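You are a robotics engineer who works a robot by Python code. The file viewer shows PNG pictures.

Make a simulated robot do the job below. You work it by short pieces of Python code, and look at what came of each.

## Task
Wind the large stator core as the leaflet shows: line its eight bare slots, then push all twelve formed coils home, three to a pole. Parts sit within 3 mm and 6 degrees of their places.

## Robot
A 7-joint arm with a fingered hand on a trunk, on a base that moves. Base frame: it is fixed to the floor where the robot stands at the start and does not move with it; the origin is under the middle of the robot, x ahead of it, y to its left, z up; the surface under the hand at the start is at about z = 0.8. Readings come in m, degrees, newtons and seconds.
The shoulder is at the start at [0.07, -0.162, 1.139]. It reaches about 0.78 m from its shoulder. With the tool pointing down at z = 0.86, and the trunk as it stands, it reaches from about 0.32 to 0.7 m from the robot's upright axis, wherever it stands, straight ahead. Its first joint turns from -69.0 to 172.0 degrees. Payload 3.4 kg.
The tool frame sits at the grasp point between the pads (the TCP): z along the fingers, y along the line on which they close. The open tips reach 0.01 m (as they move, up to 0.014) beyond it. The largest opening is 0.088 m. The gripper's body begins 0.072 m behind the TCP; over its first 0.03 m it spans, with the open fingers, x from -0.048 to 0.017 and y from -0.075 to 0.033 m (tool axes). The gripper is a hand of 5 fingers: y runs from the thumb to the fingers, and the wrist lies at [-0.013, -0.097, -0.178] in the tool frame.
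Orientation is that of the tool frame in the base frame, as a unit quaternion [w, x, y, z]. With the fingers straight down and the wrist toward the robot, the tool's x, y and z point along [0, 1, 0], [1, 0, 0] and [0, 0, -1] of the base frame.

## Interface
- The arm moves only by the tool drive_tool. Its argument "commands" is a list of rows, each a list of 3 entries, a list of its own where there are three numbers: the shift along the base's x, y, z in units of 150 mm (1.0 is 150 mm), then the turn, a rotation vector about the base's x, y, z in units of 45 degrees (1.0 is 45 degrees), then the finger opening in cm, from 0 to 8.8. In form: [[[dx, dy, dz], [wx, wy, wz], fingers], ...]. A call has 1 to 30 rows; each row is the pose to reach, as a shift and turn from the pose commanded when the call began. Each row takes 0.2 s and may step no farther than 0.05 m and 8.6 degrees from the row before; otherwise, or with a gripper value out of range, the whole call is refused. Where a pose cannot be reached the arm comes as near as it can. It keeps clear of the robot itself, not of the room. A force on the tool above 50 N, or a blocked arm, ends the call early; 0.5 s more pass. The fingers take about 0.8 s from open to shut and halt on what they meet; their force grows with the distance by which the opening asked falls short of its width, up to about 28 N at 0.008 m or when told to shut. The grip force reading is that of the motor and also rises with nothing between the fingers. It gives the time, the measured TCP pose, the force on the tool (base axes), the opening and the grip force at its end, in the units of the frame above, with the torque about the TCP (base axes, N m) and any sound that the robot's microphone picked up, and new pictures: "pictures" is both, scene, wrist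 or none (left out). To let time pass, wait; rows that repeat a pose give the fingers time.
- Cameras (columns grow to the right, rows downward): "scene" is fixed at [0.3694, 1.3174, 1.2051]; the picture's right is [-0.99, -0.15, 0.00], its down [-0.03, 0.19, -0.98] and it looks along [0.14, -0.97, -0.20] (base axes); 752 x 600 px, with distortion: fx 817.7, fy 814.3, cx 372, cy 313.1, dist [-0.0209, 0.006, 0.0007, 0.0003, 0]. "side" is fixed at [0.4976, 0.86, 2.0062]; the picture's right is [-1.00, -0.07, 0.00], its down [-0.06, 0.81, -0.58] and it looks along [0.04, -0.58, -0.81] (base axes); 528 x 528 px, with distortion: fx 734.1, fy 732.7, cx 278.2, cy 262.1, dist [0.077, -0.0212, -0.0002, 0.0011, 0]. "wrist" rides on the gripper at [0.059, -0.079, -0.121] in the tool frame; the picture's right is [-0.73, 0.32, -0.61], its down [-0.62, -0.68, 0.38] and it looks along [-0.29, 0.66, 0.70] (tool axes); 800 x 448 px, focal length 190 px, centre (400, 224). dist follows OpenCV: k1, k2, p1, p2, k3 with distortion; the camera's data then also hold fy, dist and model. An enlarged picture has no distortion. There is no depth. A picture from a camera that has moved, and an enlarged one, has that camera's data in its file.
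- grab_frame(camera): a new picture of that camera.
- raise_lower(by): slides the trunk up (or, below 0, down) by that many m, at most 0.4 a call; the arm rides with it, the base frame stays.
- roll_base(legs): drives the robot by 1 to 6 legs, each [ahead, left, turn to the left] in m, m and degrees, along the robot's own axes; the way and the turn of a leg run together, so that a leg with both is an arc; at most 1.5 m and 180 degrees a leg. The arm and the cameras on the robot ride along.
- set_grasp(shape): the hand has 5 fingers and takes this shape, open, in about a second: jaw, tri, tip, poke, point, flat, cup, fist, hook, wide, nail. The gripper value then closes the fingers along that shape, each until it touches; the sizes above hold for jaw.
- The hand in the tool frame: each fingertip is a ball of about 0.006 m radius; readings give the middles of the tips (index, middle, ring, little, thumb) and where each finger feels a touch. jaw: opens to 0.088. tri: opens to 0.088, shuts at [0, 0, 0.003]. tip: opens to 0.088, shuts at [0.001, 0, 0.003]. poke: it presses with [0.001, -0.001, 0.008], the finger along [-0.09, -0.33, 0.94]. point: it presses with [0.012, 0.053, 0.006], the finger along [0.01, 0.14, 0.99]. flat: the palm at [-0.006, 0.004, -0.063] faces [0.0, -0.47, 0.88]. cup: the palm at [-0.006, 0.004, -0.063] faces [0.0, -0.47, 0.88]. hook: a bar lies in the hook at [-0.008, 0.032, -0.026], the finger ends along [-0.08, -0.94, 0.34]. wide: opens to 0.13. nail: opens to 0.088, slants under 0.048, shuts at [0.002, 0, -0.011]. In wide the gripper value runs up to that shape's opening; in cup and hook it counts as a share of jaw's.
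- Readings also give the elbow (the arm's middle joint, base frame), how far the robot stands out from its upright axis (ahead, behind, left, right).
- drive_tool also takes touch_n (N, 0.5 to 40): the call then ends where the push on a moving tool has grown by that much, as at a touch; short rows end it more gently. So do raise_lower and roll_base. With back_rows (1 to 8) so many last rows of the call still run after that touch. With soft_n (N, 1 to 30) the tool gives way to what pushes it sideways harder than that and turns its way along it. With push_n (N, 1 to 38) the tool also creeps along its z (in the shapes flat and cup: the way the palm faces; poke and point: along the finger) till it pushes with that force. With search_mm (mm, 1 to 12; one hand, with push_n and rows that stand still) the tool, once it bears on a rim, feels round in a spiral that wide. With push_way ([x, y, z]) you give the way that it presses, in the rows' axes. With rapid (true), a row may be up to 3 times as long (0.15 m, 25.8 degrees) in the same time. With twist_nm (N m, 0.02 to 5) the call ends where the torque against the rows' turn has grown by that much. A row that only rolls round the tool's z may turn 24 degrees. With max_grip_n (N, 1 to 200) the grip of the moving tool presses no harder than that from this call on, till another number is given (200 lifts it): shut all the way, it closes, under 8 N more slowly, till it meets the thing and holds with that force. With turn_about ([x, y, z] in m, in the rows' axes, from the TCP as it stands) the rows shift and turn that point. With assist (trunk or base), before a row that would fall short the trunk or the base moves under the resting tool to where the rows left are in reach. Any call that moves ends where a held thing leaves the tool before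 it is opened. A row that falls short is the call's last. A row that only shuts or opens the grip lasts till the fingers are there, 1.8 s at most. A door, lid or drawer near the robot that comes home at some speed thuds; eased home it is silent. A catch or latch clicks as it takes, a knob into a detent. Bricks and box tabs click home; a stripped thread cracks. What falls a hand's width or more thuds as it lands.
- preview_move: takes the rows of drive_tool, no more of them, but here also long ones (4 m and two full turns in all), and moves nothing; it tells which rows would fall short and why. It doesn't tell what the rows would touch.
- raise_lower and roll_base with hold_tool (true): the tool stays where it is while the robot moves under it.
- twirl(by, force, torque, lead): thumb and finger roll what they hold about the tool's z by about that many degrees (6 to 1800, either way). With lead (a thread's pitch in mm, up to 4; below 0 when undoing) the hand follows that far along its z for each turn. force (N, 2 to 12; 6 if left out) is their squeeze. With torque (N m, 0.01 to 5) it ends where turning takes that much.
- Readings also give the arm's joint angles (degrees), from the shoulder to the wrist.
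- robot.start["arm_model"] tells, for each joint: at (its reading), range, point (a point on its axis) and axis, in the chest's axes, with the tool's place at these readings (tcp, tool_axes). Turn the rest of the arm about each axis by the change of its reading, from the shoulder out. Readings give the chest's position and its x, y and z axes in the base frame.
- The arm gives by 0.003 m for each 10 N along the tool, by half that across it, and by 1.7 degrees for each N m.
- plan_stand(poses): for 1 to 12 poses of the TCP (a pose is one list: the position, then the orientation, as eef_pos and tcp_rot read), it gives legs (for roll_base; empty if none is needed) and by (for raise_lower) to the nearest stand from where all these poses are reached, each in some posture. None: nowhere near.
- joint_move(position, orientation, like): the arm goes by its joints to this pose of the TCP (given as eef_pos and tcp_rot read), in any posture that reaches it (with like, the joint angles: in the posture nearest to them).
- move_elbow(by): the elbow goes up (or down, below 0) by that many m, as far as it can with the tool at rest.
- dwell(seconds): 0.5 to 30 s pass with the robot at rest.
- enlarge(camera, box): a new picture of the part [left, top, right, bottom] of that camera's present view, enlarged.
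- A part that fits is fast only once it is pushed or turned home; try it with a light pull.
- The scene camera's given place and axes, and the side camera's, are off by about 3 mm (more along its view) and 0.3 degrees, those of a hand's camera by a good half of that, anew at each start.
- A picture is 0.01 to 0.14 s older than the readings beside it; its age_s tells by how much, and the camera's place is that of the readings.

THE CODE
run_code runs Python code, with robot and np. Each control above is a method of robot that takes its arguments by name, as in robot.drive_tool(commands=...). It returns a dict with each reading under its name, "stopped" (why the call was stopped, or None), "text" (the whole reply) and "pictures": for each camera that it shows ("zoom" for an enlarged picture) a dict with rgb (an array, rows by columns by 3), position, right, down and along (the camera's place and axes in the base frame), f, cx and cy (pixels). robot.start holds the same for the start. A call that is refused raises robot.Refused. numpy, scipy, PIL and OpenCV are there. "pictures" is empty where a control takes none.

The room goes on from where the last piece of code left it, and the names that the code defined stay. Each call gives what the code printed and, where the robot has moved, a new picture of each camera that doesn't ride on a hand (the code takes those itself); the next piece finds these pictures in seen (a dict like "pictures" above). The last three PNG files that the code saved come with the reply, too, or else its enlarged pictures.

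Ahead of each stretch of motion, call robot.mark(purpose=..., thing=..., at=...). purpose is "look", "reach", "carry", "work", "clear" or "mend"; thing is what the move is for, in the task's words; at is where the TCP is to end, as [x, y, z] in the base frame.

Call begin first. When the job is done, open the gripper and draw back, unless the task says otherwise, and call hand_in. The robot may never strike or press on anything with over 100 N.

Request:
begin()

```text
The code runs in /workdir/runs/start0.
time_s: 0.0
eef_pos: [0.5215, -0.1673, 1.0481]
tcp_rot: [-0.002, 0.708, 0.707, 0.0]
wrist_force: [-0.2, -0.1, -1.1]
wrist_torque: [0.02, 0.01, -0.01]
gripper_width: 0.0874
finger_force: 0.1
shape: jaw
fingertips: [[0.0057, 0.0493, 0.0026], [-0.0088, 0.0495, 0.0021], [-0.0237, 0.0501, 0.0001], [-0.036, 0.0474, -0.0166], [-0.0002, -0.0501, 0.0006]]
joint angles: [100.7, 52.6, -85.8, 112.7, 68.7, -80.9, 61.2]
elbow: [0.2745, -0.3912, 1.1805]
trunk travel left (down, up): [-0.625, 0.315]
robot x, y, heading: [0.0014, -0.0012, 0.1]
stands out: [0.586, 0.261, 0.261, 0.456]
chest position: [0.0001, -0.0014, 1.1389]
chest axes: [[1.0, 0.0, -0.0008], [0.0, 1.0, 0.0018], [0.0008, -0.0018, 1.0]]
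at 0 s; pictures: scene, side
```

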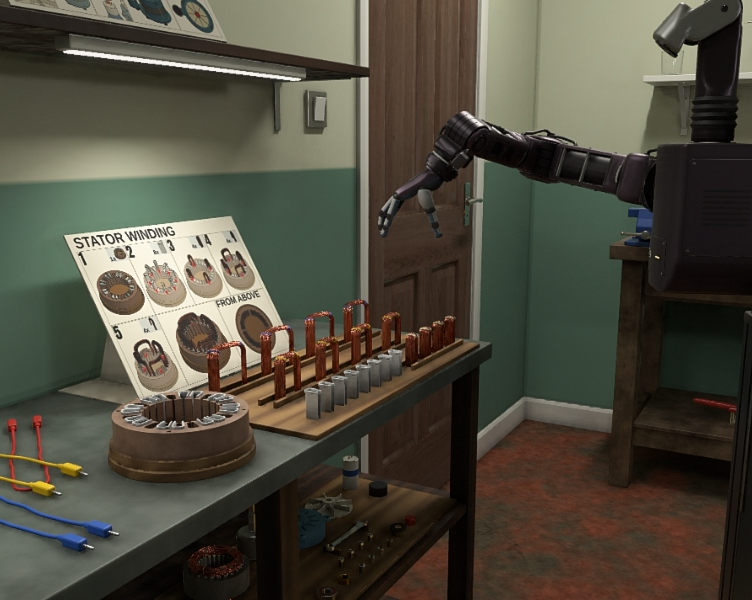

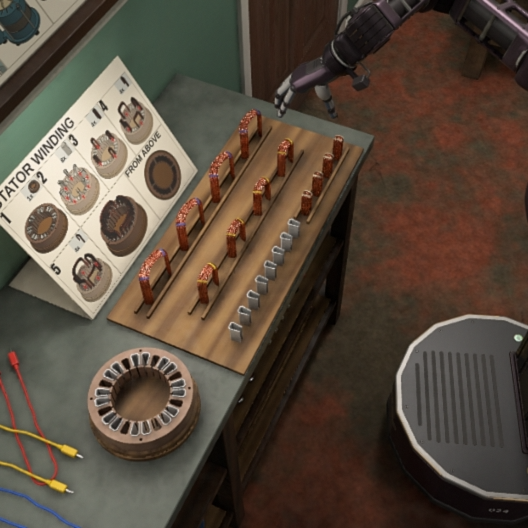

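```python
from PIL import Image
import json
def save(p,name):
    Image.fromarray(np.asarray(p['rgb']).astype(np.uint8)).save(name)
r=robot.enlarge(camera='scene',box=[55,205,295,405])
save(r['pictures']['zoom'],'a.png'); print({k:v for k,v in r['pictures']['zoom'].items() if k!='rgb'}, r['pictures']['zoom']['rgb'].shape)
r=robot.enlarge(camera='side',box=[0,50,200,320])
save(r['pictures']['zoom'],'b.png')
r=robot.enlarge(camera='side',box=[80,340,210,470])
save(r['pictures']['zoom'],'c.png')
print(robot.start.keys())
print(robot.start['arm_model'])
print({k:{kk:vv for kk,vv in v.items() if kk!='rgb'} for k,v in robot.start['pictures'].items()})
```

```text
{'position': array([0.3694, 1.3174, 1.2051]), 'right': array([-0.989 , -0.1477,  0.    ]), 'down': array([-0.0291,  0.1946, -0.9805]), 'along': array([ 0.1448, -0.9697, -0.1967]), 'f': 2430.1, 'cx': 963.2, 'cy': 324.1, 'age_s': 0.028} (599, 752, 3)
dict_keys(['stopped', 'text', 'time_s', 'eef_pos', 'tcp_rot', 'wrist_force', 'wrist_torque', 'gripper_width', 'finger_force', 'shape', 'fingertips', 'joint angles', 'elbow', 'trunk travel left (down, up)', 'robot x, y, heading', 'stands out', 'chest position', 'chest axes', 'pictures', 'arm_model'])
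{'at': [100.72, 52.62, -85.82, 112.72, 68.72, -80.88, 61.23], 'range': [[-66.0, 170.0], [-23.0, 147.0], [-147.0, 147.0], [2.0, 144.0], [-164.0, 164.0], [-81.0, 81.0], [-172.0, 172.0]], 'point': [[0.0691, -0.0931, 0.0002], [0.0691, -0.1596, 0.0003], [0.1244, -0.2332, 0.011], [0.2752, -0.3878, 0.042], [0.339, -0.3297, 0.0606], [0.4234, -0.176, 0.0885], [0.4565, -0.1762, 0.0446]], 'axis': [[0.0, -1.0, 0.0018], [0.1868, -0.0018, -0.9824], [0.5964, -0.7945, 0.1148], [-0.2432, -0.0425, 0.9691], [0.4753, 0.8656, 0.1572], [0.6996, -0.4802, 0.5291], [0.6021, -0.0025, -0.7984]], 'slides': [False, False, False, False, False, False, False], 'tcp': [0.5203, -0.164, -0.0893], 'tool_axes': [[0.0005, 1.0, -0.0027], [1.0, -0.0005, 0.0004], [0.0004, -0.0027, -1.0]]}
{'scene': {'position': array([0.3694, 1.3174, 1.2051]), 'right': array([-0.989 , -0.1477,  0.    ]), 'down': array([-0.0291,  0.1946, -0.9805]), 'along': array([ 0.1448, -0.9697, -0.1967]), 'f': 817.7, 'cx': 372.0, 'cy': 313.1, 'fy': 814.3, 'dist': array([-0.0209,  0.006 ,  0.0007,  0.0003,  0.    ]), 'model': 'radial', 'age_s': 0.028}, 'wrist': {'position': array([ 0.4422, -0.1083,  1.1703]), 'right': array([ 0.325 , -0.7255,  0.6067]), 'down': array([-0.6822, -0.6241, -0.3809]), 'along': array([ 0.655 , -0.29  , -0.6977]), 'f': 189.9, 'cx': 400.0, 'cy': 224.0, 'age_s': 0.048}, 'side': {'position': array([0.4976, 0.86  , 2.0062]), 'right': array([-0.9975, -0.0713,  0.    ]), 'down': array([-0.058 ,  0.8109, -0.5823]), 'along': array([ 0.0415, -0.5808, -0.813 ]), 'f': 734.1, 'cx': 278.2, 'cy': 262.1, 'fy': 732.7, 'dist': array([ 0.077 , -0.0212, -0.0002,  0.0011,  0.    ]), 'model': 'radial', 'age_s': 0.046}}
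at 0 s; pictures: a.png, b.png, c.png
```

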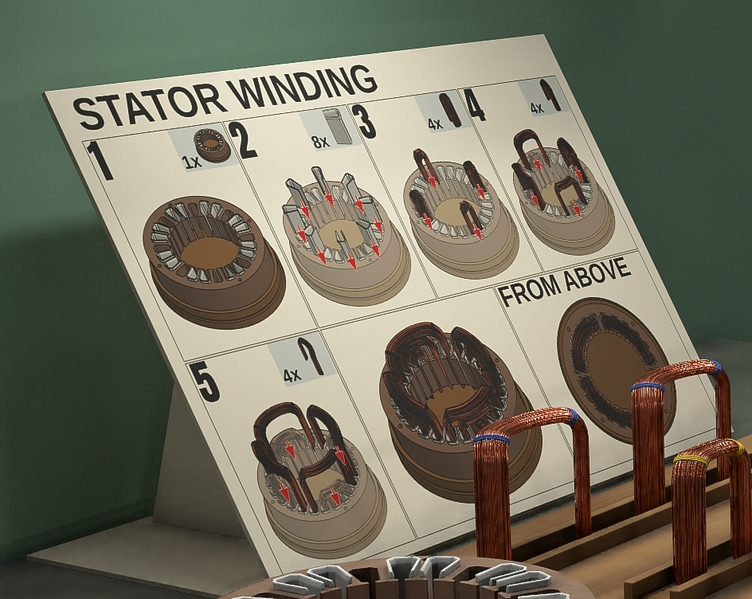

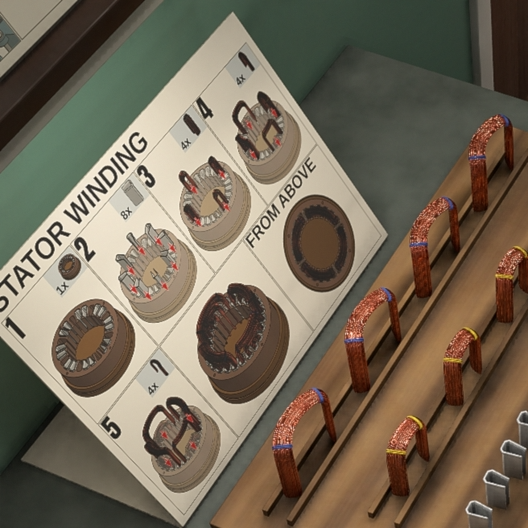

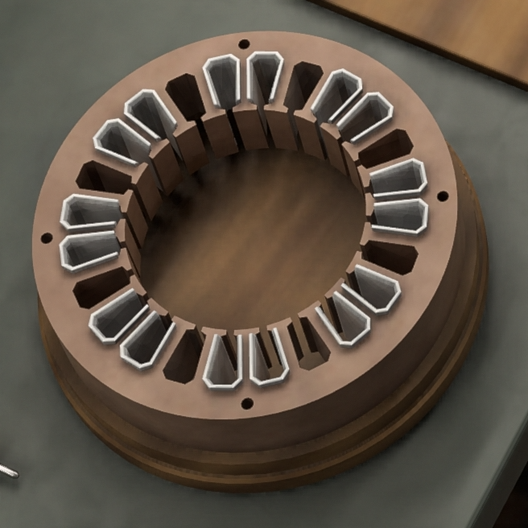

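```python
r=robot.enlarge(camera='scene',box=[75,235,200,335])
save(r['pictures']['zoom'],'a.png')
r=robot.enlarge(camera='scene',box=[160,220,285,320])
save(r['pictures']['zoom'],'b.png')
r=robot.enlarge(camera='scene',box=[110,290,290,400])
save(r['pictures']['zoom'],'c.png')
```

```text
at 0 s; pictures: a.png, b.png, c.png
```

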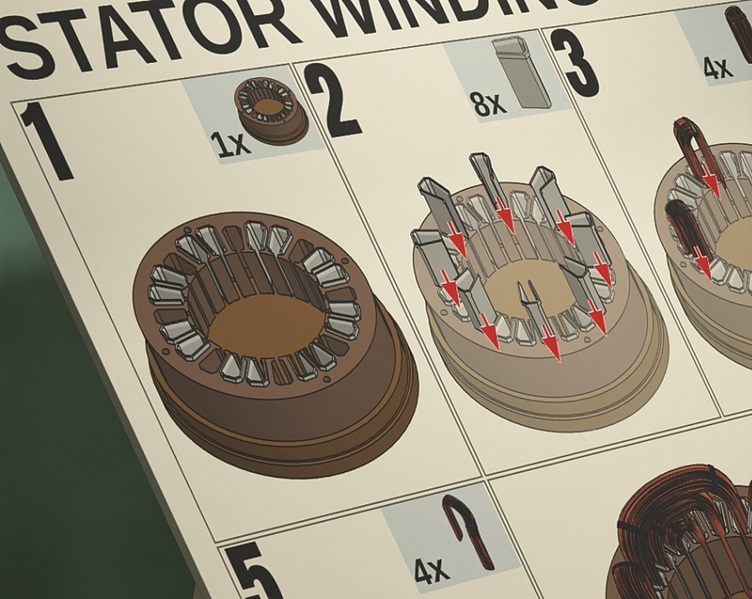

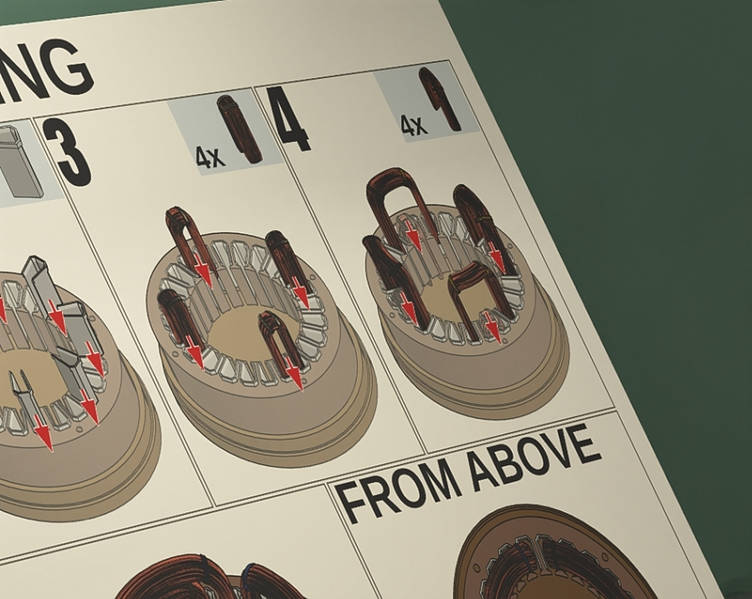

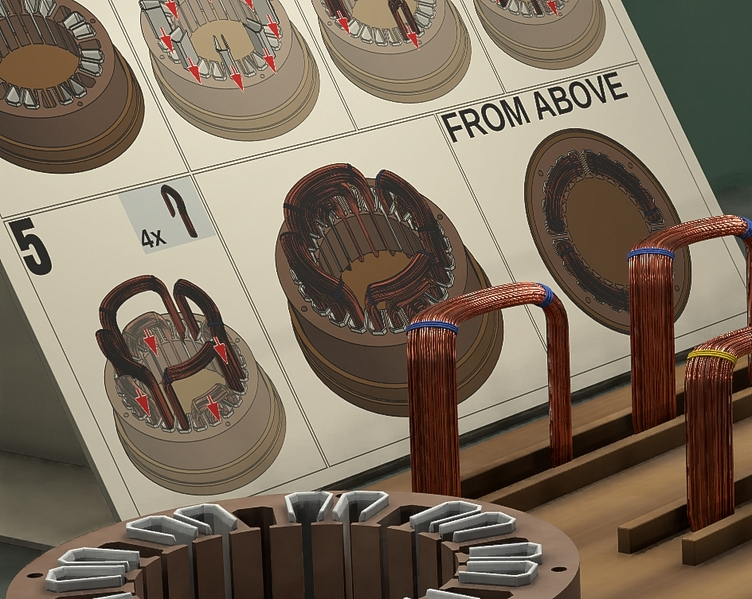

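```python
r=robot.enlarge(camera='side',box=[110,130,200,220])
save(r['pictures']['zoom'],'a.png')
r=robot.enlarge(camera='side',box=[70,80,160,190])
save(r['pictures']['zoom'],'b.png')
r=robot.enlarge(camera='side',box=[50,185,170,305])
save(r['pictures']['zoom'],'c.png')
```

```text
at 0 s; pictures: a.png, b.png, c.png
```

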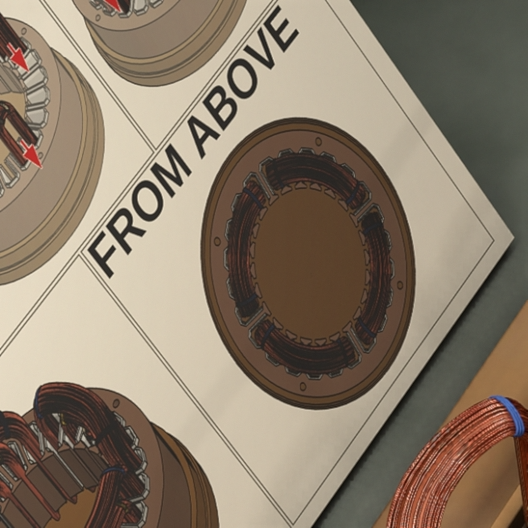

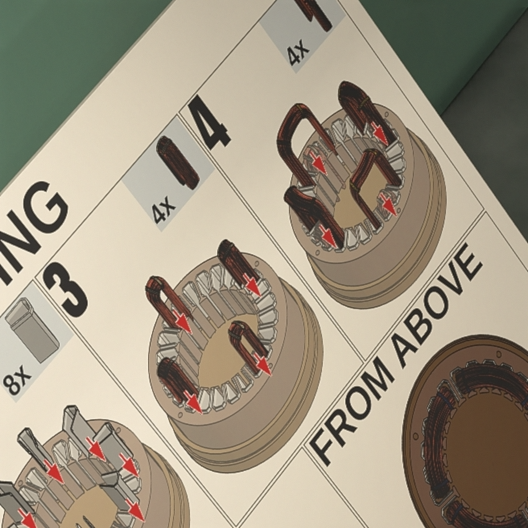

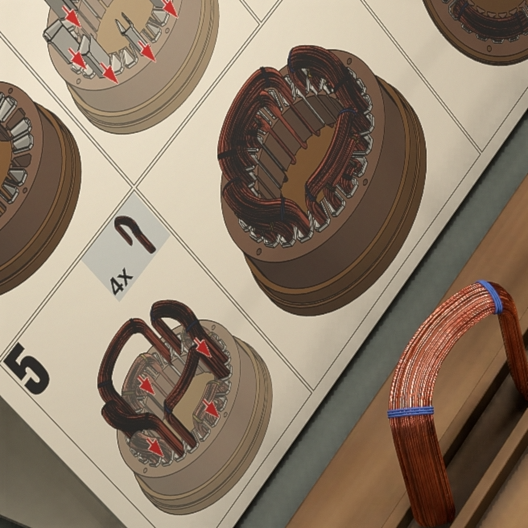

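```python
r=robot.enlarge(camera='side',box=[205,210,335,350])
save(r['pictures']['zoom'],'a.png')
r=robot.enlarge(camera='scene',box=[290,330,420,434])
save(r['pictures']['zoom'],'b.png')
r=robot.enlarge(camera='scene',box=[100,365,260,493])
save(r['pictures']['zoom'],'c.png')
```

```text
at 0 s; pictures: a.png, b.png, c.png
```

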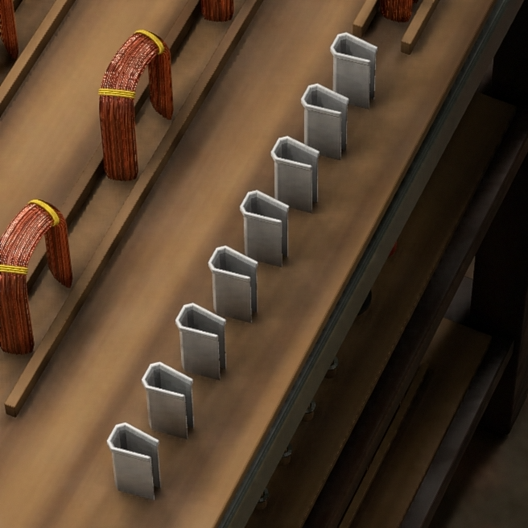

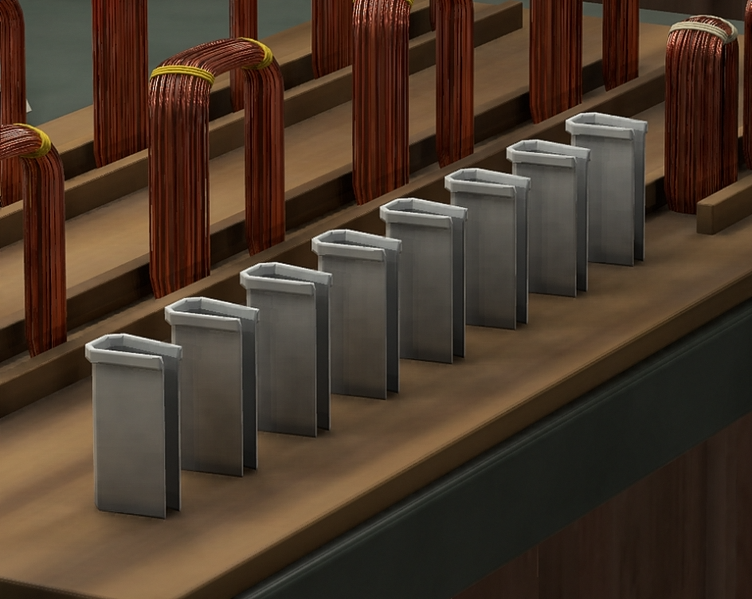

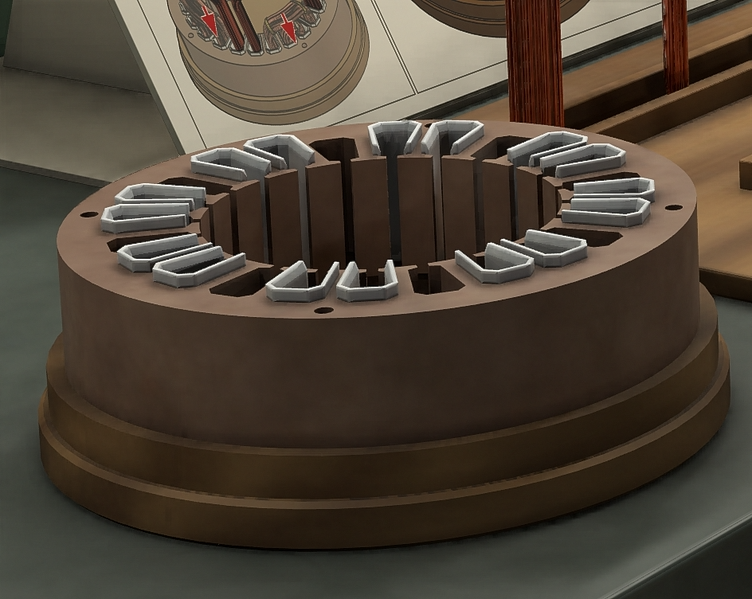

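```python
import cv2, pickle
from scipy.spatial.transform import Rotation as Rot
from scipy.optimize import least_squares
def zoom(cam,box):
    p=robot.enlarge(camera=cam,box=[int(round(b)) for b in box])['pictures']['zoom']; p['cam']=cam; p['box']=box
    return p
def camR(p): return np.array([p['right'],p['down'],p['along']],float)
def proj(p,X):
    X=np.atleast_2d(X); c=(X-p['position'])@camR(p).T
    x=c[:,0]/c[:,2]; y=c[:,1]/c[:,2]
    if 'dist' in p:
        k1,k2,p1,p2,k3=p['dist']; r2=x*x+y*y; s=1+k1*r2+k2*r2*r2+k3*r2**3
        x,y=x*s+2*p1*x*y+p2*(r2+2*x*x), y*s+p1*(r2+2*y*y)+2*p2*x*y
    return np.c_[p['f']*x+p['cx'],p.get('fy',p['f'])*y+p['cy']]
def ray(p,u,v):
    if 'dist' in p:
        K=np.array([[p['f'],0,p['cx']],[0,p['fy'],p['cy']],[0,0,1]])
        x,y=cv2.undistortPoints(np.array([[[u,v]]],float),K,p['dist'])[0,0]
    else: x=(u-p['cx'])/p['f']; y=(v-p['cy'])/p['f']
    d=np.linalg.solve(camR(p),np.array([x,y,1.])); return np.array(p['position']),d/np.linalg.norm(d)
def tri(*obs):
    A=np.zeros((3,3));b=np.zeros(3);R=[]
    for p,u,v in obs:
        o,d=ray(p,u,v);M=np.eye(3)-np.outer(d,d);A+=M;b+=M@o;R.append((o,M))
    X=np.linalg.solve(A,b); return X,[round(1000*np.linalg.norm(M@(X-o)),2) for o,M in R]
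def onz(p,u,v,z):
    o,d=ray(p,u,v); return o+d*(z-o[2])/d[2]
np.set_printoptions(precision=4,suppress=True,linewidth=160)
S1=zoom('side',[80,340,210,470]); C1=zoom('scene',[100,365,260,493])
for p in (S1,C1): print({k:v for k,v in p.items() if k!='rgb'})
hs=[(244,44),(442,196.5),(247.5,404),(46.5,238)]
hc=[(428,124),(674,207.5),(324,310),(89,214.5)]
for a,b in zip(hs,hc): print(tri((S1,*a),(C1,*b)))
S2=zoom('side',[205,210,335,350]); C2=zoom('scene',[290,330,420,434])
print(tri((S2,153,499),(C2,165,518)))
print(tri((S2,368,106),(C2,634,265)))
print(tri((S2,152,446),(C2,162,360)))
print(robot.start['text'])
save(robot.start['pictures']['wrist'],'a.png')
```

```text
{'position': array([0.4976, 0.86  , 2.0062]), 'right': array([-0.9975, -0.0713,  0.    ]), 'down': array([-0.058 ,  0.8109, -0.5823]), 'along': array([ 0.0415, -0.5808, -0.813 ]), 'f': 2996.2, 'cx': 804.7, 'cy': -316.8, 'age_s': 0.046, 'cam': 'side', 'box': [80, 340, 210, 470]}
{'position': array([0.3694, 1.3174, 1.2051]), 'right': array([-0.989 , -0.1477,  0.    ]), 'down': array([-0.0291,  0.1946, -0.9805]), 'along': array([ 0.1448, -0.9697, -0.1967]), 'f': 3797.5, 'cx': 1269.8, 'cy': -242.4, 'age_s': 0.028, 'cam': 'scene', 'box': [100, 365, 260, 493]}
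(array([0.7848, 0.2553, 0.8682]), [np.float64(2.3), np.float64(2.3)])
(array([0.6887, 0.3196, 0.8671]), [np.float64(1.05), np.float64(1.05)])
(array([0.7537, 0.4152, 0.8667]), [np.float64(1.46), np.float64(1.46)])
(array([0.8496, 0.3503, 0.8671]), [np.float64(1.78), np.float64(1.78)])
(array([0.6158, 0.1963, 0.8147]), [np.float64(0.86), np.float64(0.86)])
(array([ 0.5239, -0.0532,  0.816 ]), [np.float64(0.74), np.float64(0.74)])
(array([0.6163, 0.1901, 0.855 ]), [np.float64(1.94), np.float64(1.94)])
time_s: 0.0
eef_pos: [0.5215, -0.1673, 1.0481]
tcp_rot: [-0.002, 0.708, 0.707, 0.0]
wrist_force: [-0.2, -0.1, -1.1]
wrist_torque: [0.02, 0.01, -0.01]
gripper_width: 0.0874
finger_force: 0.1
shape: jaw
fingertips: [[0.0057, 0.0493, 0.0026], [-0.0088, 0.0495, 0.0021], [-0.0237, 0.0501, 0.0001], [-0.036, 0.0474, -0.0166], [-0.0002, -0.0501, 0.0006]]
joint angles: [100.7, 52.6, -85.8, 112.7, 68.7, -80.9, 61.2]
elbow: [0.2745, -0.3912, 1.1805]
trunk travel left (down, up): [-0.625, 0.315]
robot x, y, heading: [0.0014, -0.0012, 0.1]
stands out: [0.586, 0.261, 0.261, 0.456]
chest position: [0.0001, -0.0014, 1.1389]
chest axes: [[1.0, 0.0, -0.0008], [0.0, 1.0, 0.0018], [0.0008, -0.0018, 1.0]]
at 0 s; pictures: a.png
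```

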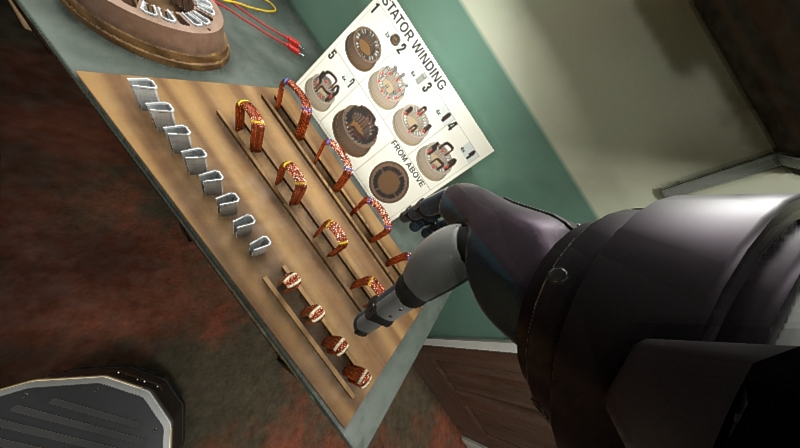

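```python
W1=zoom('wrist',[110,60,290,270]); save(W1,'a.png'); print(W1['rgb'].shape,W1['f'])
W2=zoom('wrist',[260,255,394,400]); save(W2,'b.png')
W3=zoom('wrist',[220,65,400,260]); save(W3,'c.png')
```

```text
(448, 800, 3) 405.2
at 0 s; pictures: a.png, b.png, c.png
```

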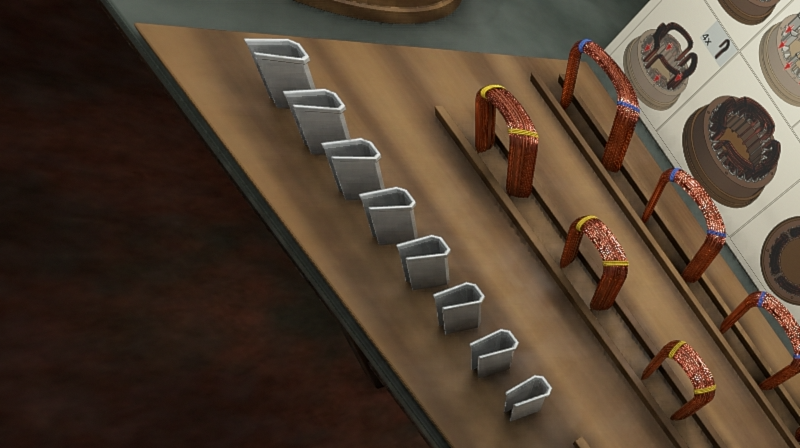

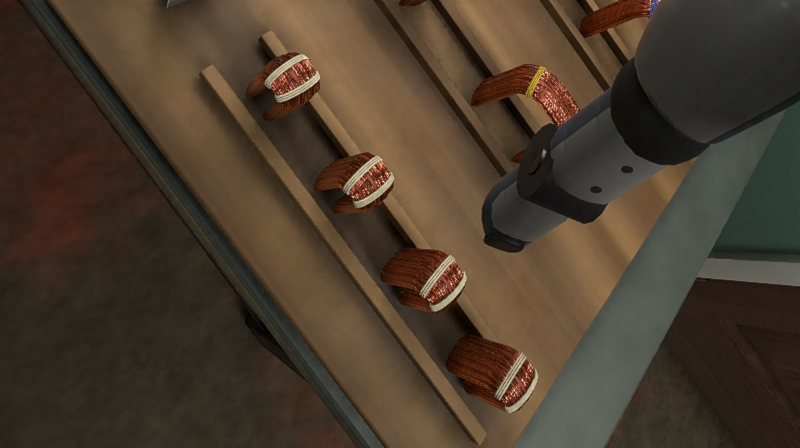

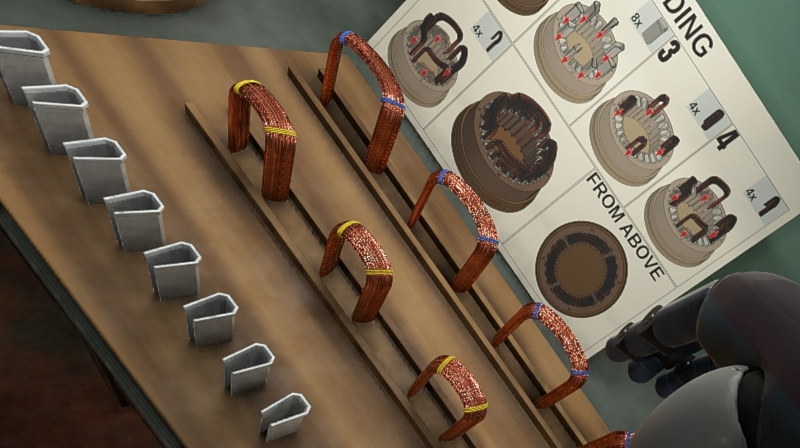

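```python
save(zoom('scene',[195,320,320,420]),'a.png')
save(zoom('scene',[365,295,490,395]),'b.png')
save(zoom('side',[275,128,363,225]),'c.png')
```

```text
at 0 s; pictures: a.png, b.png, c.png
```

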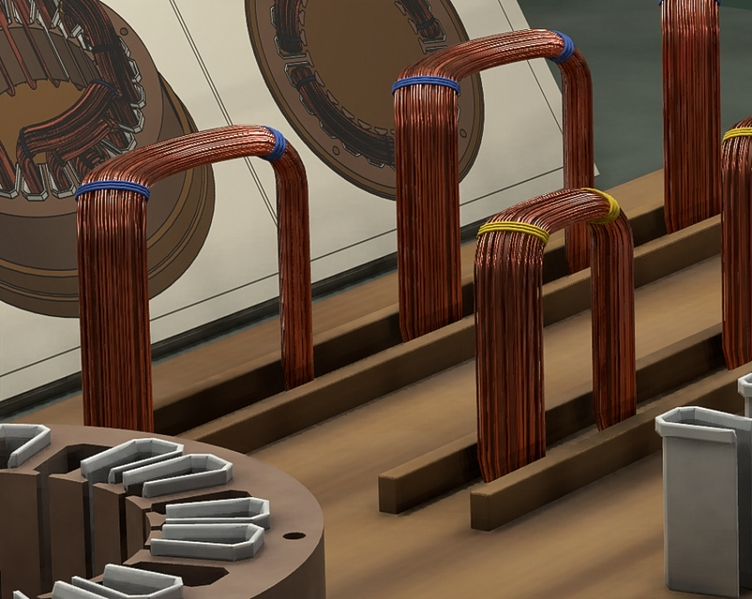

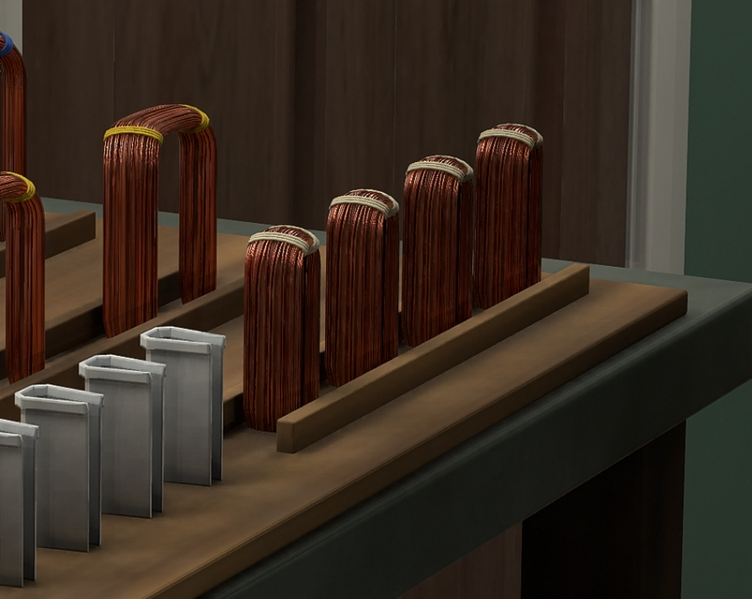

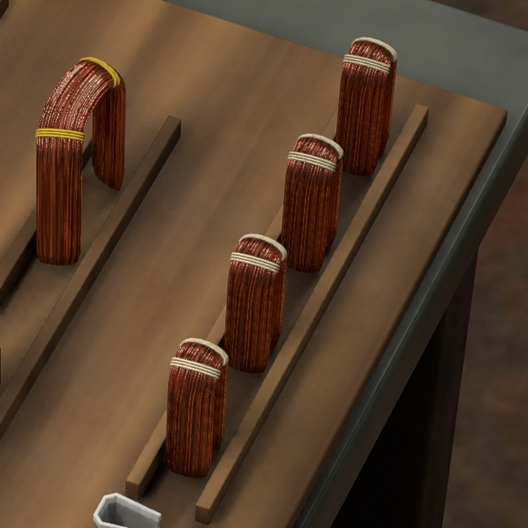

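```python
from PIL import ImageDraw
def qR(q): return Rot.from_quat([q[1],q[2],q[3],q[0]]).as_matrix()
def Rq(R):
    q=Rot.from_matrix(R).as_quat(); return [q[3],q[0],q[1],q[2]]
def draw(p,pts=None,lines=None,name='a.png',scale=1,col=(0,255,0)):
    im=Image.fromarray(np.asarray(p['rgb']).astype(np.uint8))
    if scale!=1: im=im.resize((int(im.width*scale),int(im.height*scale)),Image.BICUBIC)
    d=ImageDraw.Draw(im)
    if pts is not None:
        for u,v in (proj(p,pts)+0.5)*scale-0.5: d.line([u-3,v,u+3,v],fill=col); d.line([u,v-3,u,v+3],fill=col)
    for L in (lines or []):
        uv=(proj(p,L)+0.5)*scale-0.5; d.line([tuple(x) for x in uv],fill=col)
    im.save(name); return im
st=robot.start
tips=np.array(st['fingertips'])@qR(st['tcp_rot']).T+st['eef_pos']
HC=zoom('scene',[360,150,485,250]); HS=zoom('side',[262,42,350,130]); HW=zoom('wrist',[330,170,510,350])
draw(HC,tips,name='a.png');draw(HS,tips,name='b.png');draw(HW,tips,name='c.png')
```

```text
at 0 s; pictures: a.png, b.png, c.png
```

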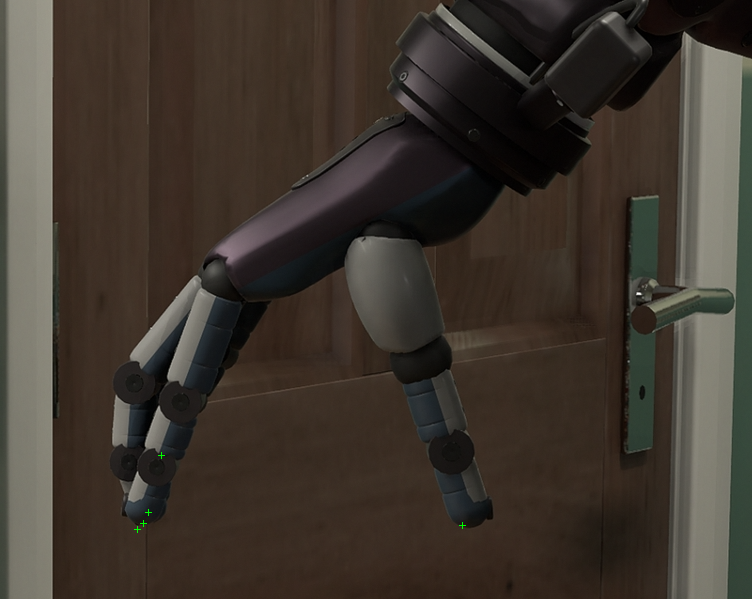

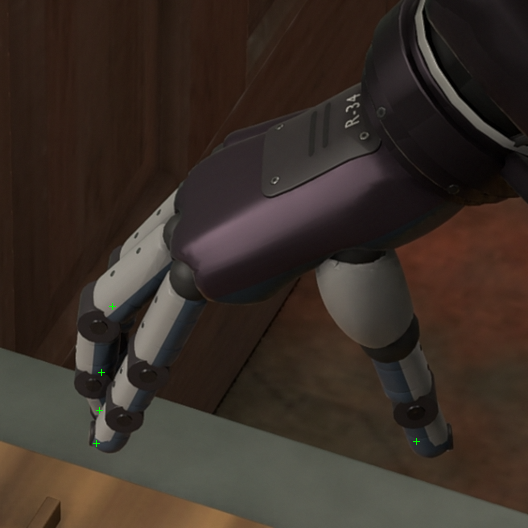

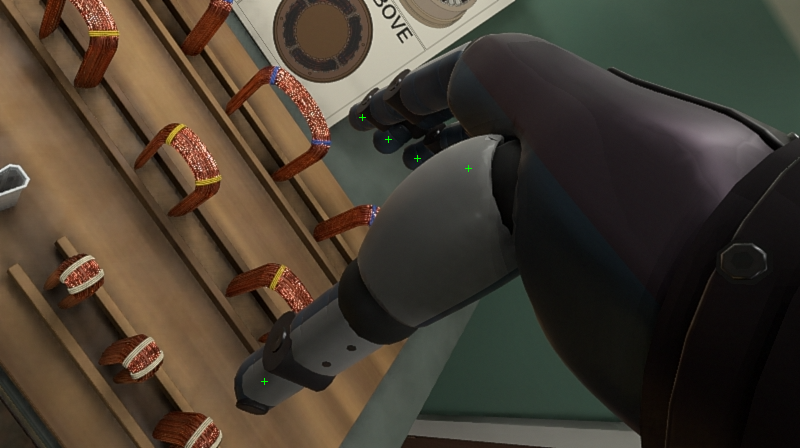

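```python
sc=st['pictures']['scene']; sd=st['pictures']['side']; wr=st['pictures']['wrist']
print('bench corner',tri((sc,491,345),(sd,375,137)))
zb=0.808
for uv in [(375,137),(250,378),(172,527)]: print('edge',onz(sd,*uv,0.806))
for uv in [(183,74),(243,104)]: print('back',onz(sd,*uv,0.806))
print('board corners',tri((sc,316,435),(sd,243,372)),tri((sc,479,342),(sd,361,148)))
print('leaflet top',tri((sc,231,216),(sd,119,56)), 'bottom',onz(sd,92,319,0.806),onz(sd,197,170,0.806))
# shelf front edge: plane intersection of the two image lines
def plane(p,a,b):
    o,d1=ray(p,*a);_,d2=ray(p,*b);n=np.cross(d1,d2);return o,n/np.linalg.norm(n)
o2,n2=plane(sd,(0,148),(137,0))
for uv in [(369,68),(150,27)]:
    o,d=ray(sc,*uv); t=((o2-o)@n2)/(d@n2); print('shelf',o+t*d)
for nm,uvs,z in [('small',[(307,192),(318,173),(328,154),(338,137)],0.868),('med',[(208,266),(236,222),(262,180),(286,141)],0.879),('large',[(151,258),(187,204),(219,156),(247,113)],0.89)]:
    print(nm,[onz(sd,*uv,z) for uv in uvs])
AM=st['arm_model']; Q0=np.radians(AM['at']); PT=np.array(AM['point']); AX=np.array(AM['axis']); AX/=np.linalg.norm(AX,axis=1)[:,None]
LIM=np.radians(AM['range']); T0=np.array(AM['tcp']); R0=np.array(AM['tool_axes']).T
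def rod(a,t):
    K=np.array([[0,-a[2],a[1]],[a[2],0,-a[0]],[-a[1],a[0],0]]); return np.eye(3)+np.sin(t)*K+(1-np.cos(t))*K@K
def fk(q):
    R=np.eye(3);t=np.zeros(3);P=[];A=[]
    for i in range(7):
        P.append(R@PT[i]+t);A.append(R@AX[i])
        Ri=rod(AX[i],q[i]-Q0[i]); t=t+R@(PT[i]-Ri@PT[i]); R=R@Ri
    return R@T0+t,R@R0,np.array(P),np.array(A)
print(fk(Q0)[:2])
```

```text
bench corner (array([ 0.3662, -0.3667,  0.8029]), [np.float64(2.73), np.float64(2.73)])
edge [ 0.3638 -0.364   0.806 ]
edge [0.5913 0.2631 0.806 ]
edge [0.69   0.5304 0.806 ]
back [ 0.8318 -0.5464  0.806 ]
back [ 0.675  -0.4518  0.806 ]
board corners (array([0.6056, 0.2561, 0.8134]), [np.float64(1.26), np.float64(1.26)]) (array([ 0.3949, -0.3131,  0.8205]), [np.float64(1.67), np.float64(1.67)])
leaflet top (array([ 0.8906, -0.273 ,  1.0741]), [np.float64(3.16), np.float64(3.16)]) bottom [0.9018 0.1604 0.806 ] [ 0.7554 -0.2344  0.806 ]
shelf [ 0.6308 -0.3914  1.3698]
shelf [0.8453 0.1995 1.3725]
small [array([ 0.5096, -0.1336,  0.868 ]), array([ 0.4893, -0.1875,  0.868 ]), array([ 0.4703, -0.2434,  0.868 ]), array([ 0.4504, -0.2954,  0.868 ])]
med [array([0.6862, 0.0731, 0.879 ]), array([ 0.6448, -0.0363,  0.879 ]), array([ 0.6031, -0.15  ,  0.879 ]), array([ 0.5613, -0.2646,  0.879 ])]
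large [array([0.7931, 0.0701, 0.89  ]), array([ 0.7448, -0.066 ,  0.89  ]), array([ 0.697 , -0.2002,  0.89  ]), array([ 0.6511, -0.3323,  0.89  ])]
(array([ 0.5203, -0.164 , -0.0893]), array([[ 0.0005,  1.    ,  0.0004],
       [ 1.    , -0.0005, -0.0027],
       [-0.0027,  0.0004, -1.    ]]))
at 0 s; pictures: none, as the robot has not moved
```

```python
import time
BH=np.radians(-19.95); U=np.array([np.cos(BH),np.sin(BH),0]); V=np.array([-np.sin(BH),np.cos(BH),0]); Z=np.array([0,0,1.])
def uv2(u,v,z=0): return u*U+v*V+z*Z
def Rz(deg): return Rot.from_euler('z',deg,degrees=True).as_matrix()
RD=np.array([[0,1,0],[1,0,0],[0,0,-1.]]).T
def Ryaw(y): return Rz(y)@RD
WT=R0.T@(PT[5]-T0); print('wrist in tool',WT)
SH=PT[1].copy()
# analytic-ish IK through swivel sampling
def sub1(a,p,q):
    p=p-a*(a@p);q=q-a*(a@q);return np.arctan2(a@np.cross(p,q),p@q)
def sph(a1,a2,a3,R):
    # R = rod(a1,t1) rod(a2,t2) rod(a3,t3)
    b=R@a3; out=[]
    A=a1@(a3-a2*(a2@a3)); B=a1@np.cross(a2,a3); C=a1@b-(a1@a2)*(a2@a3)
    h=np.hypot(A,B)
    if abs(C)>h: return out
    for s in (1,-1):
        t2=np.arctan2(B,A)+s*np.arccos(C/h); R2=rod(a2,t2)
        t1=sub1(a1,R2@a3,b); R3=(rod(a1,t1)@R2).T@R
        e=np.cross(a3,a2); t3=sub1(a3,e,R3@e); out.append((t1,t2,t3))
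    return out
def wrapq(q):
    mid=LIM.mean(1); return (q-mid+np.pi)%(2*np.pi)-np.pi+mid
def iks(p,R,sw=np.radians(np.arange(-180,180,10))):
    w=p+R@WT; d=np.linalg.norm(w-SH)
    a=AX[3]; e=PT[3]; s=SH-e; f=PT[5]-e
    fp=f-a*(a@f); A=s@fp; B=s@np.cross(a,f); C=(s@s+f@f-d*d)/2-(a@f)*(a@s); h=np.hypot(A,B)
    if abs(C)>h: return []
    res=[]
    for sg in (1,-1):
        t4=np.arctan2(B,A)+sg*np.arccos(C/h); q4=(Q0[3]+t4+np.pi)%(2*np.pi)-np.pi
        if not(np.radians(25)<q4<LIM[3,1]): continue
        R4=rod(a,t4); w0=e+R4@f-SH; n0=w0/d; n=(w-SH)/d
        e0=(e-SH)-n0*(n0@(e-SH)); e0/=np.linalg.norm(e0)
        up=Z-n*n[2]; up/=np.linalg.norm(up); rt=np.cross(n,up)
        for s_ in sw:
            e1=up*np.cos(s_)+rt*np.sin(s_)
            Rs=np.c_[n,e1,np.cross(n,e1)]@np.c_[n0,e0,np.cross(n0,e0)].T
            for t123 in sph(AX[0],AX[1],AX[2],Rs):
                q=wrapq(Q0+np.r_[t123,t4,0,0,0])
                if np.any(q[:3]<LIM[:3,0]) or np.any(q[:3]>LIM[:3,1]): continue
                for t567 in sph(AX[4],AX[5],AX[6],(Rs@R4).T@R@R0.T):
                    q=wrapq(Q0+np.r_[t123,t4,t567]); m=np.degrees(np.minimum(q-LIM[:,0],LIM[:,1]-q).min())
                    if m>0: res.append((m,np.degrees(s_),q,SH+Rs@(e-SH)))
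    return res
def toch(stand,p,R):
    x,y,h,z=stand; Rh=Rz(h); return Rh.T@(p-np.array([x,y,z])),Rh.T@R
t=time.time(); r_=iks(T0,R0); print(time.time()-t,[(round(a[0],1),a[1],np.degrees(a[2]).round()) for a in r_])
SC=np.array([0.769,0.335,0.867])
def dirv(a): return np.array([np.cos(np.radians(a)),np.sin(np.radians(a)),0])
poses={}
for a in (11,101,191,-79):
    for z in (0.875,0.95): poses[f'P{a}_{z}']=(SC*[1,1,0]+0.065*dirv(a)+z*Z,Ryaw(a))
for nm,u,v,z in [('s4',0.524,-0.124,0.865),('m4',0.62,-0.057,0.877),('L4',0.725,-0.09,0.89),('L4up',0.725,-0.09,0.96),('L1',0.725,0.337,0.89),('l1',0.523,0.393,0.855),('l8',0.523,0.128,0.855)]:
    poses[nm]=(uv2(u,v,z),Ryaw(-20))
def evalstand(stand):
    o={}
    for k,(p,R) in poses.items():
        r_=iks(*toch(stand,p,R),sw=np.radians(np.arange(-30,150,10))); o[k]=max([a[0] for a in r_],default=-1)
    return o
out=[]
t=time.time()
for h in (-20,10,40):
  for v in (0.3,0.4,0.5):
    for z in (1.2,1.28,1.36):
        p=uv2(0.17,v); o=evalstand((p[0],p[1],h,z)); out.append((min(o.values()),h,v,z,o))
        print(h,v,z,[int(x) for x in o.values()])
print(list(poses),time.time()-t)
```

```text
wrist in tool [-0.0125 -0.0968 -0.1778]
0.029407501220703125 [(np.float64(4.7), np.float64(50.0), array([ -37.,  142.,   35.,  113.,  -96.,   44., -109.])), (np.float64(4.7), np.float64(50.0), array([-37., 142.,  35., 113.,  84., -44.,  71.])), (np.float64(1.9), np.float64(50.0), array([ 143.,   38., -145.,  113.,  -96.,   44., -109.])), (np.float64(1.9), np.float64(50.0), array([ 143.,   38., -145.,  113.,   84.,  -44.,   71.])), (np.float64(10.6), np.float64(59.99999999999999), array([ -44.,  136.,   46.,  113.,  -99.,   53., -111.])), (np.float64(10.6), np.float64(59.99999999999999), array([-44., 136.,  46., 113.,  81., -53.,  70.])),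 (np.float64(12.5), np.float64(59.99999999999999), array([ 136.,   44., -134.,  113.,  -99.,   53., -111.])), (np.float64(12.5), np.float64(59.99999999999999), array([ 136.,   44., -134.,  113.,   81.,  -53.,   70.])), (np.float64(13.8), np.float64(70.0), array([ -52.,  132.,   58.,  113., -103.,   61., -112.])), (np.float64(13.8), np.float64(70.0), array([-52., 132.,  58., 113.,  77., -61.,  68.])), (np.float64(19.7), np.float64(70.0), array([ 128.,   48., -122.,  113., -103.,   61., -112.])), (np.float64(19.7), np.float64(70.0), array([ 128.,   48., -122.,  113.,   77.,  -61.,   68.])), (np.float64(3.0), np.float64(80.0), array([ -63.,  129.,   73.,  113., -106.,   70., -115.])), (np.float64(3.0), np.float64(80.0), array([-63., 129.,  73., 113.,  74., -70.,  65.])), (np.float64(11.1), np.float64(80.0), array([ 117.,   51., -107.,  113., -106.,   70., -115.])), (np.float64(11.1), np.float64(80.0), array([ 117.,   51., -107.,  113.,   74.,  -70.,   65.])), (np.float64(2.7), np.float64(90.0), array([ 105.,   53.,  -91.,  113., -110.,   78., -118.])), (np.float64(2.7), np.float64(90.0), array([105.,  53., -91., 113.,  70., -78.,  62.]))]
-20 0.3 1.2 [-1, -1, -1, -1, -1, -1, -1, -1, 32, 35, 44, 38, 22, 6, 3]
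-20 0.3 1.28 [-1, -1, -1, -1, -1, -1, -1, -1, 43, 46, 52, 45, 25, 4, 14]
-20 0.3 1.36 [-1, -1, -1, -1, -1, -1, -1, -1, 59, 60, 46, 53, 28, 7, 28]
-20 0.4 1.2 [17, 17, 12, 14, -1, -1, -1, -1, 45, 54, 44, 38, 23, 1, 10]
-20 0.4 1.28 [14, 17, 6, 12, -1, -1, -1, -1, 56, 61, 33, 45, 28, 0, 23]
-20 0.4 1.36 [6, 14, -1, 5, -1, -1, -1, -1, 55, 59, -1, 29, 34, 6, 39]
-20 0.5 1.2 [29, 28, 30, 30, 3, 1, 7, 7, 43, 43, -1, -1, 29, 0, 24]
-20 0.5 1.28 [30, 29, 27, 30, 1, 3, 5, 7, 28, 44, -1, -1, 32, 4, 35]
-20 0.5 1.36 [28, 31, 20, 27, -1, 1, 6, 5, -1, -1, -1, -1, 41, 20, 52]
10 0.3 1.2 [25, 25, 35, 34, -1, -1, 0, 1, 33, 31, 41, 34, 13, -1, -1]
10 0.3 1.28 [28, 25, 30, 35, -1, -1, 1, 0, 29, 33, 52, 42, 18, -1, 11]
10 0.3 1.36 [26, 28, -1, 30, -1, -1, -1, 1, 32, 33, 56, 50, 23, -1, 26]
10 0.4 1.2 [22, 20, 40, 35, 7, 5, 3, 1, 26, 35, 47, 38, 18, -1, 8]
10 0.4 1.28 [27, 22, 41, 41, 10, 7, 3, 3, 25, 49, 40, 49, 23, -1, 21]
10 0.4 1.36 [33, 27, 42, 41, 9, 10, 7, 3, 33, 49, -1, 36, 31, 7, 26]
10 0.5 1.2 [23, 21, 38, 32, 7, 7, -1, -1, 21, 34, -1, -1, 27, -1, 26]
10 0.5 1.28 [27, 23, 43, 38, 9, 7, 3, -1, -1, 34, -1, -1, 37, 8, 33]
10 0.5 1.36 [33, 28, 47, 44, 12, 9, 8, 3, -1, -1, -1, -1, 42, 26, 34]
40 0.3 1.2 [17, 14, 43, 38, 7, 3, -1, 0, 10, 11, 14, 16, 19, -1, 3]
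40 0.3 1.28 [23, 18, 48, 44, 12, 8, 2, -1, 16, 18, 22, 15, 19, -1, 8]
40 0.3 1.36 [30, 23, 51, 49, 13, 13, 7, 3, 23, 29, 32, 23, 26, -1, 12]
40 0.4 1.2 [17, 16, 33, 27, 10, 14, 2, 5, 7, 11, -1, 16, 19, -1, 8]
40 0.4 1.28 [23, 17, 43, 33, 14, 10, 2, 1, -1, 18, -1, -1, 29, 5, 8]
40 0.4 1.36 [29, 24, 57, 44, 19, 14, 7, 2, -1, -1, -1, -1, 28, 21, 13]
40 0.5 1.2 [13, 6, 23, 17, 14, 18, 12, 9, -1, -1, -1, -1, 26, -1, 13]
40 0.5 1.28 [25, 14, 34, 24, 12, 12, -1, 11, -1, -1, -1, -1, 21, 9, 17]
40 0.5 1.36 [33, 25, 49, 35, 22, 12, 9, 0, -1, -1, -1, -1, 30, 13, 21]
['P11_0.875', 'P11_0.95', 'P101_0.875', 'P101_0.95', 'P191_0.875', 'P191_0.95', 'P-79_0.875', 'P-79_0.95', 's4', 'm4', 'L4', 'L4up', 'L1', 'l1', 'l8'] 3.578270196914673
at 0 s; pictures: none, as the robot has not moved
```

```python
def best(stand,p,R,branch=None,sw=np.radians(np.arange(-30,181,5))):
    r_=[a for a in iks(*toch(stand,p,R),sw=sw) if a[2][1]<np.radians(100) or True]
    if branch is not None: r_=[a for a in r_ if np.sign(a[2][5])==branch]
    return max(r_,key=lambda a:a[0]) if r_ else None
for (h,v,z) in [(10,0.4,1.33),(40,0.35,1.36)]:
    p=uv2(0.17,v); stand=(p[0],p[1],h,z); print('stand',stand)
    for a in range(-169,200,30):
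        b=best(stand,SC*[1,1,0]+0.065*dirv(a)+0.9*Z,Ryaw(a),-1)
        b2=best(stand,SC*[1,1,0]-0.065*dirv(a)+0.9*Z,Ryaw(a),-1)
        print(a, None if b is None else (int(b[0]),int(b[1]),np.degrees(b[2]).round()), '| thumb outside',None if b2 is None else (int(b2[0]),int(b2[1]),np.degrees(b2[2]).round()))
    for nm in ['s4','m4','L4','L1','l1','l8']:
        print(nm,[(y,(lambda b: None if b is None else int(b[0]))(best(stand,poses[nm][0],Ryaw(y)))) for y in (-110,-20,70,160)])
```

```text
stand (np.float64(0.2962784150848824), np.float64(0.3179922966909578), 10, 1.33)
-169 (10, 50, array([  81.,    9., -136.,   66.,  135.,  -70., -144.])) | thumb outside None
-139 (5, 45, array([  83.,    5., -141.,   68.,  123.,  -74., -163.])) | thumb outside None
-109 None | thumb outside None
-79 (4, 50, array([  84.,    9., -138.,   79.,   81.,  -76.,  167.])) | thumb outside (3, 45, array([  81.,  -15., -143.,   58.,   99.,  -78.,  164.]))
-49 (8, 50, array([  84.,   11., -139.,   84.,   62.,  -70.,  151.])) | thumb outside (6, 50, array([  85.,   -8., -141.,   86.,   72.,  -75.,  165.]))
-19 (16, 59, array([  80.,   18., -130.,   87.,   40.,  -64.,  128.])) | thumb outside (3, 55, array([  83.,    5., -140.,  106.,   42.,  -77.,  155.]))
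11 (28, 75, array([  71.,   26., -114.,   87.,   26.,  -53.,   96.])) | thumb outside (10, 65, array([  76.,   27., -133.,  115.,   13.,  -70.,  123.]))
41 (44, 85, array([  64.,   29., -102.,   85.,   35.,  -37.,   54.])) | thumb outside (31, 75, array([  64.,   48., -112.,  112.,   12.,  -42.,   74.]))
71 (50, 90, array([ 60.,  29., -95.,  81.,  70., -31.,  -6.])) | thumb outside (46, 80, array([ 58.,  51., -97.,  97.,  72., -26., -13.]))
101 (43, 85, array([  64.,   26., -100.,   75.,  107.,  -38.,  -59.])) | thumb outside (38, 75, array([  66.,   41., -103.,   74.,  124.,  -42.,  -82.]))
131 (30, 70, array([  73.,   20., -116.,   70.,  132.,  -49.,  -96.])) | thumb outside (12, 59, array([  72.,   20., -120.,   40.,  147.,  -69., -122.]))
161 (19, 59, array([  77.,   14., -126.,   66.,  137.,  -62., -122.])) | thumb outside None
191 (10, 50, array([  81.,    9., -136.,   66.,  135.,  -70., -144.])) | thumb outside None
s4 [(-110, 25), (-20, 31), (70, None), (160, None)]
m4 [(-110, 33), (-20, 47), (70, None), (160, None)]
L4 [(-110, 32), (-20, None), (70, None), (160, None)]
L1 [(-110, 7), (-20, 29), (70, 43), (160, None)]
l1 [(-110, 7), (-20, 16), (70, 33), (160, 24)]
l8 [(-110, 7), (-20, 25), (70, 45), (160, 21)]
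stand (np.float64(0.27921841625044874), np.float64(0.27099276009995377), 40, 1.36)
-169 (16, 55, array([  73.,   43., -125.,   75.,  125.,  -64., -137.])) | thumb outside None
-139 (11, 50, array([  76.,   40., -132.,   77.,  114.,  -70., -154.])) | thumb outside None
-109 (3, 55, array([  74.,   41., -127.,   81.,   92.,  -77., -169.])) | thumb outside (1, 35, array([  74.,   11., -146.,   39.,  125.,  -79.,  170.]))
-79 None | thumb outside None
-49 (9, 50, array([  77.,   42., -135.,   90.,   55.,  -72.,  160.])) | thumb outside None
-19 (15, 55, array([  73.,   48., -128.,   93.,   34.,  -66.,  140.])) | thumb outside (3, 50, array([  79.,   29., -143.,  109.,   39.,  -78.,  168.]))
11 (27, 65, array([  63.,   54., -112.,   93.,   18.,  -53.,  112.])) | thumb outside (15, 180, array([-16.,  -3.,  11., 117., -12., -66.,  19.]))
41 (45, 70, array([  56.,   57., -101.,   91.,   17.,  -34.,   81.])) | thumb outside (29, 55, array([  50.,   69., -111.,  114.,   -9.,  -44.,  103.]))
71 (56, 80, array([ 44.,  57., -82.,  88.,  55., -22.,  13.])) | thumb outside (42, 55, array([ 43.,  75., -97., 101.,  18.,  -9.,  50.]))
101 (55, 75, array([ 51.,  55., -92.,  83., 107., -26., -56.])) | thumb outside (43, 75, array([ 24.,  67., -59.,  81., 117., -38., -81.]))
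131 (38, 70, array([  59.,   52., -101.,   79.,  125.,  -41.,  -93.])) | thumb outside (21, 59, array([  58.,   55., -103.,   55.,  143.,  -58., -120.]))
161 (27, 59, array([  68.,   47., -117.,   76.,  132.,  -54., -119.])) | thumb outside None
191 (16, 55, array([  73.,   43., -125.,   75.,  125.,  -64., -137.])) | thumb outside None
s4 [(-110, 24), (-20, None), (70, None), (160, None)]
m4 [(-110, 37), (-20, 27), (70, None), (160, None)]
L4 [(-110, None), (-20, None), (70, None), (160, None)]
L1 [(-110, 13), (-20, 31), (70, 50), (160, 3)]
l1 [(-110, 13), (-20, 20), (70, 35), (160, 36)]
l8 [(-110, 25), (-20, 14), (70, 24), (160, 45)]
at 0 s; pictures: none, as the robot has not moved
```

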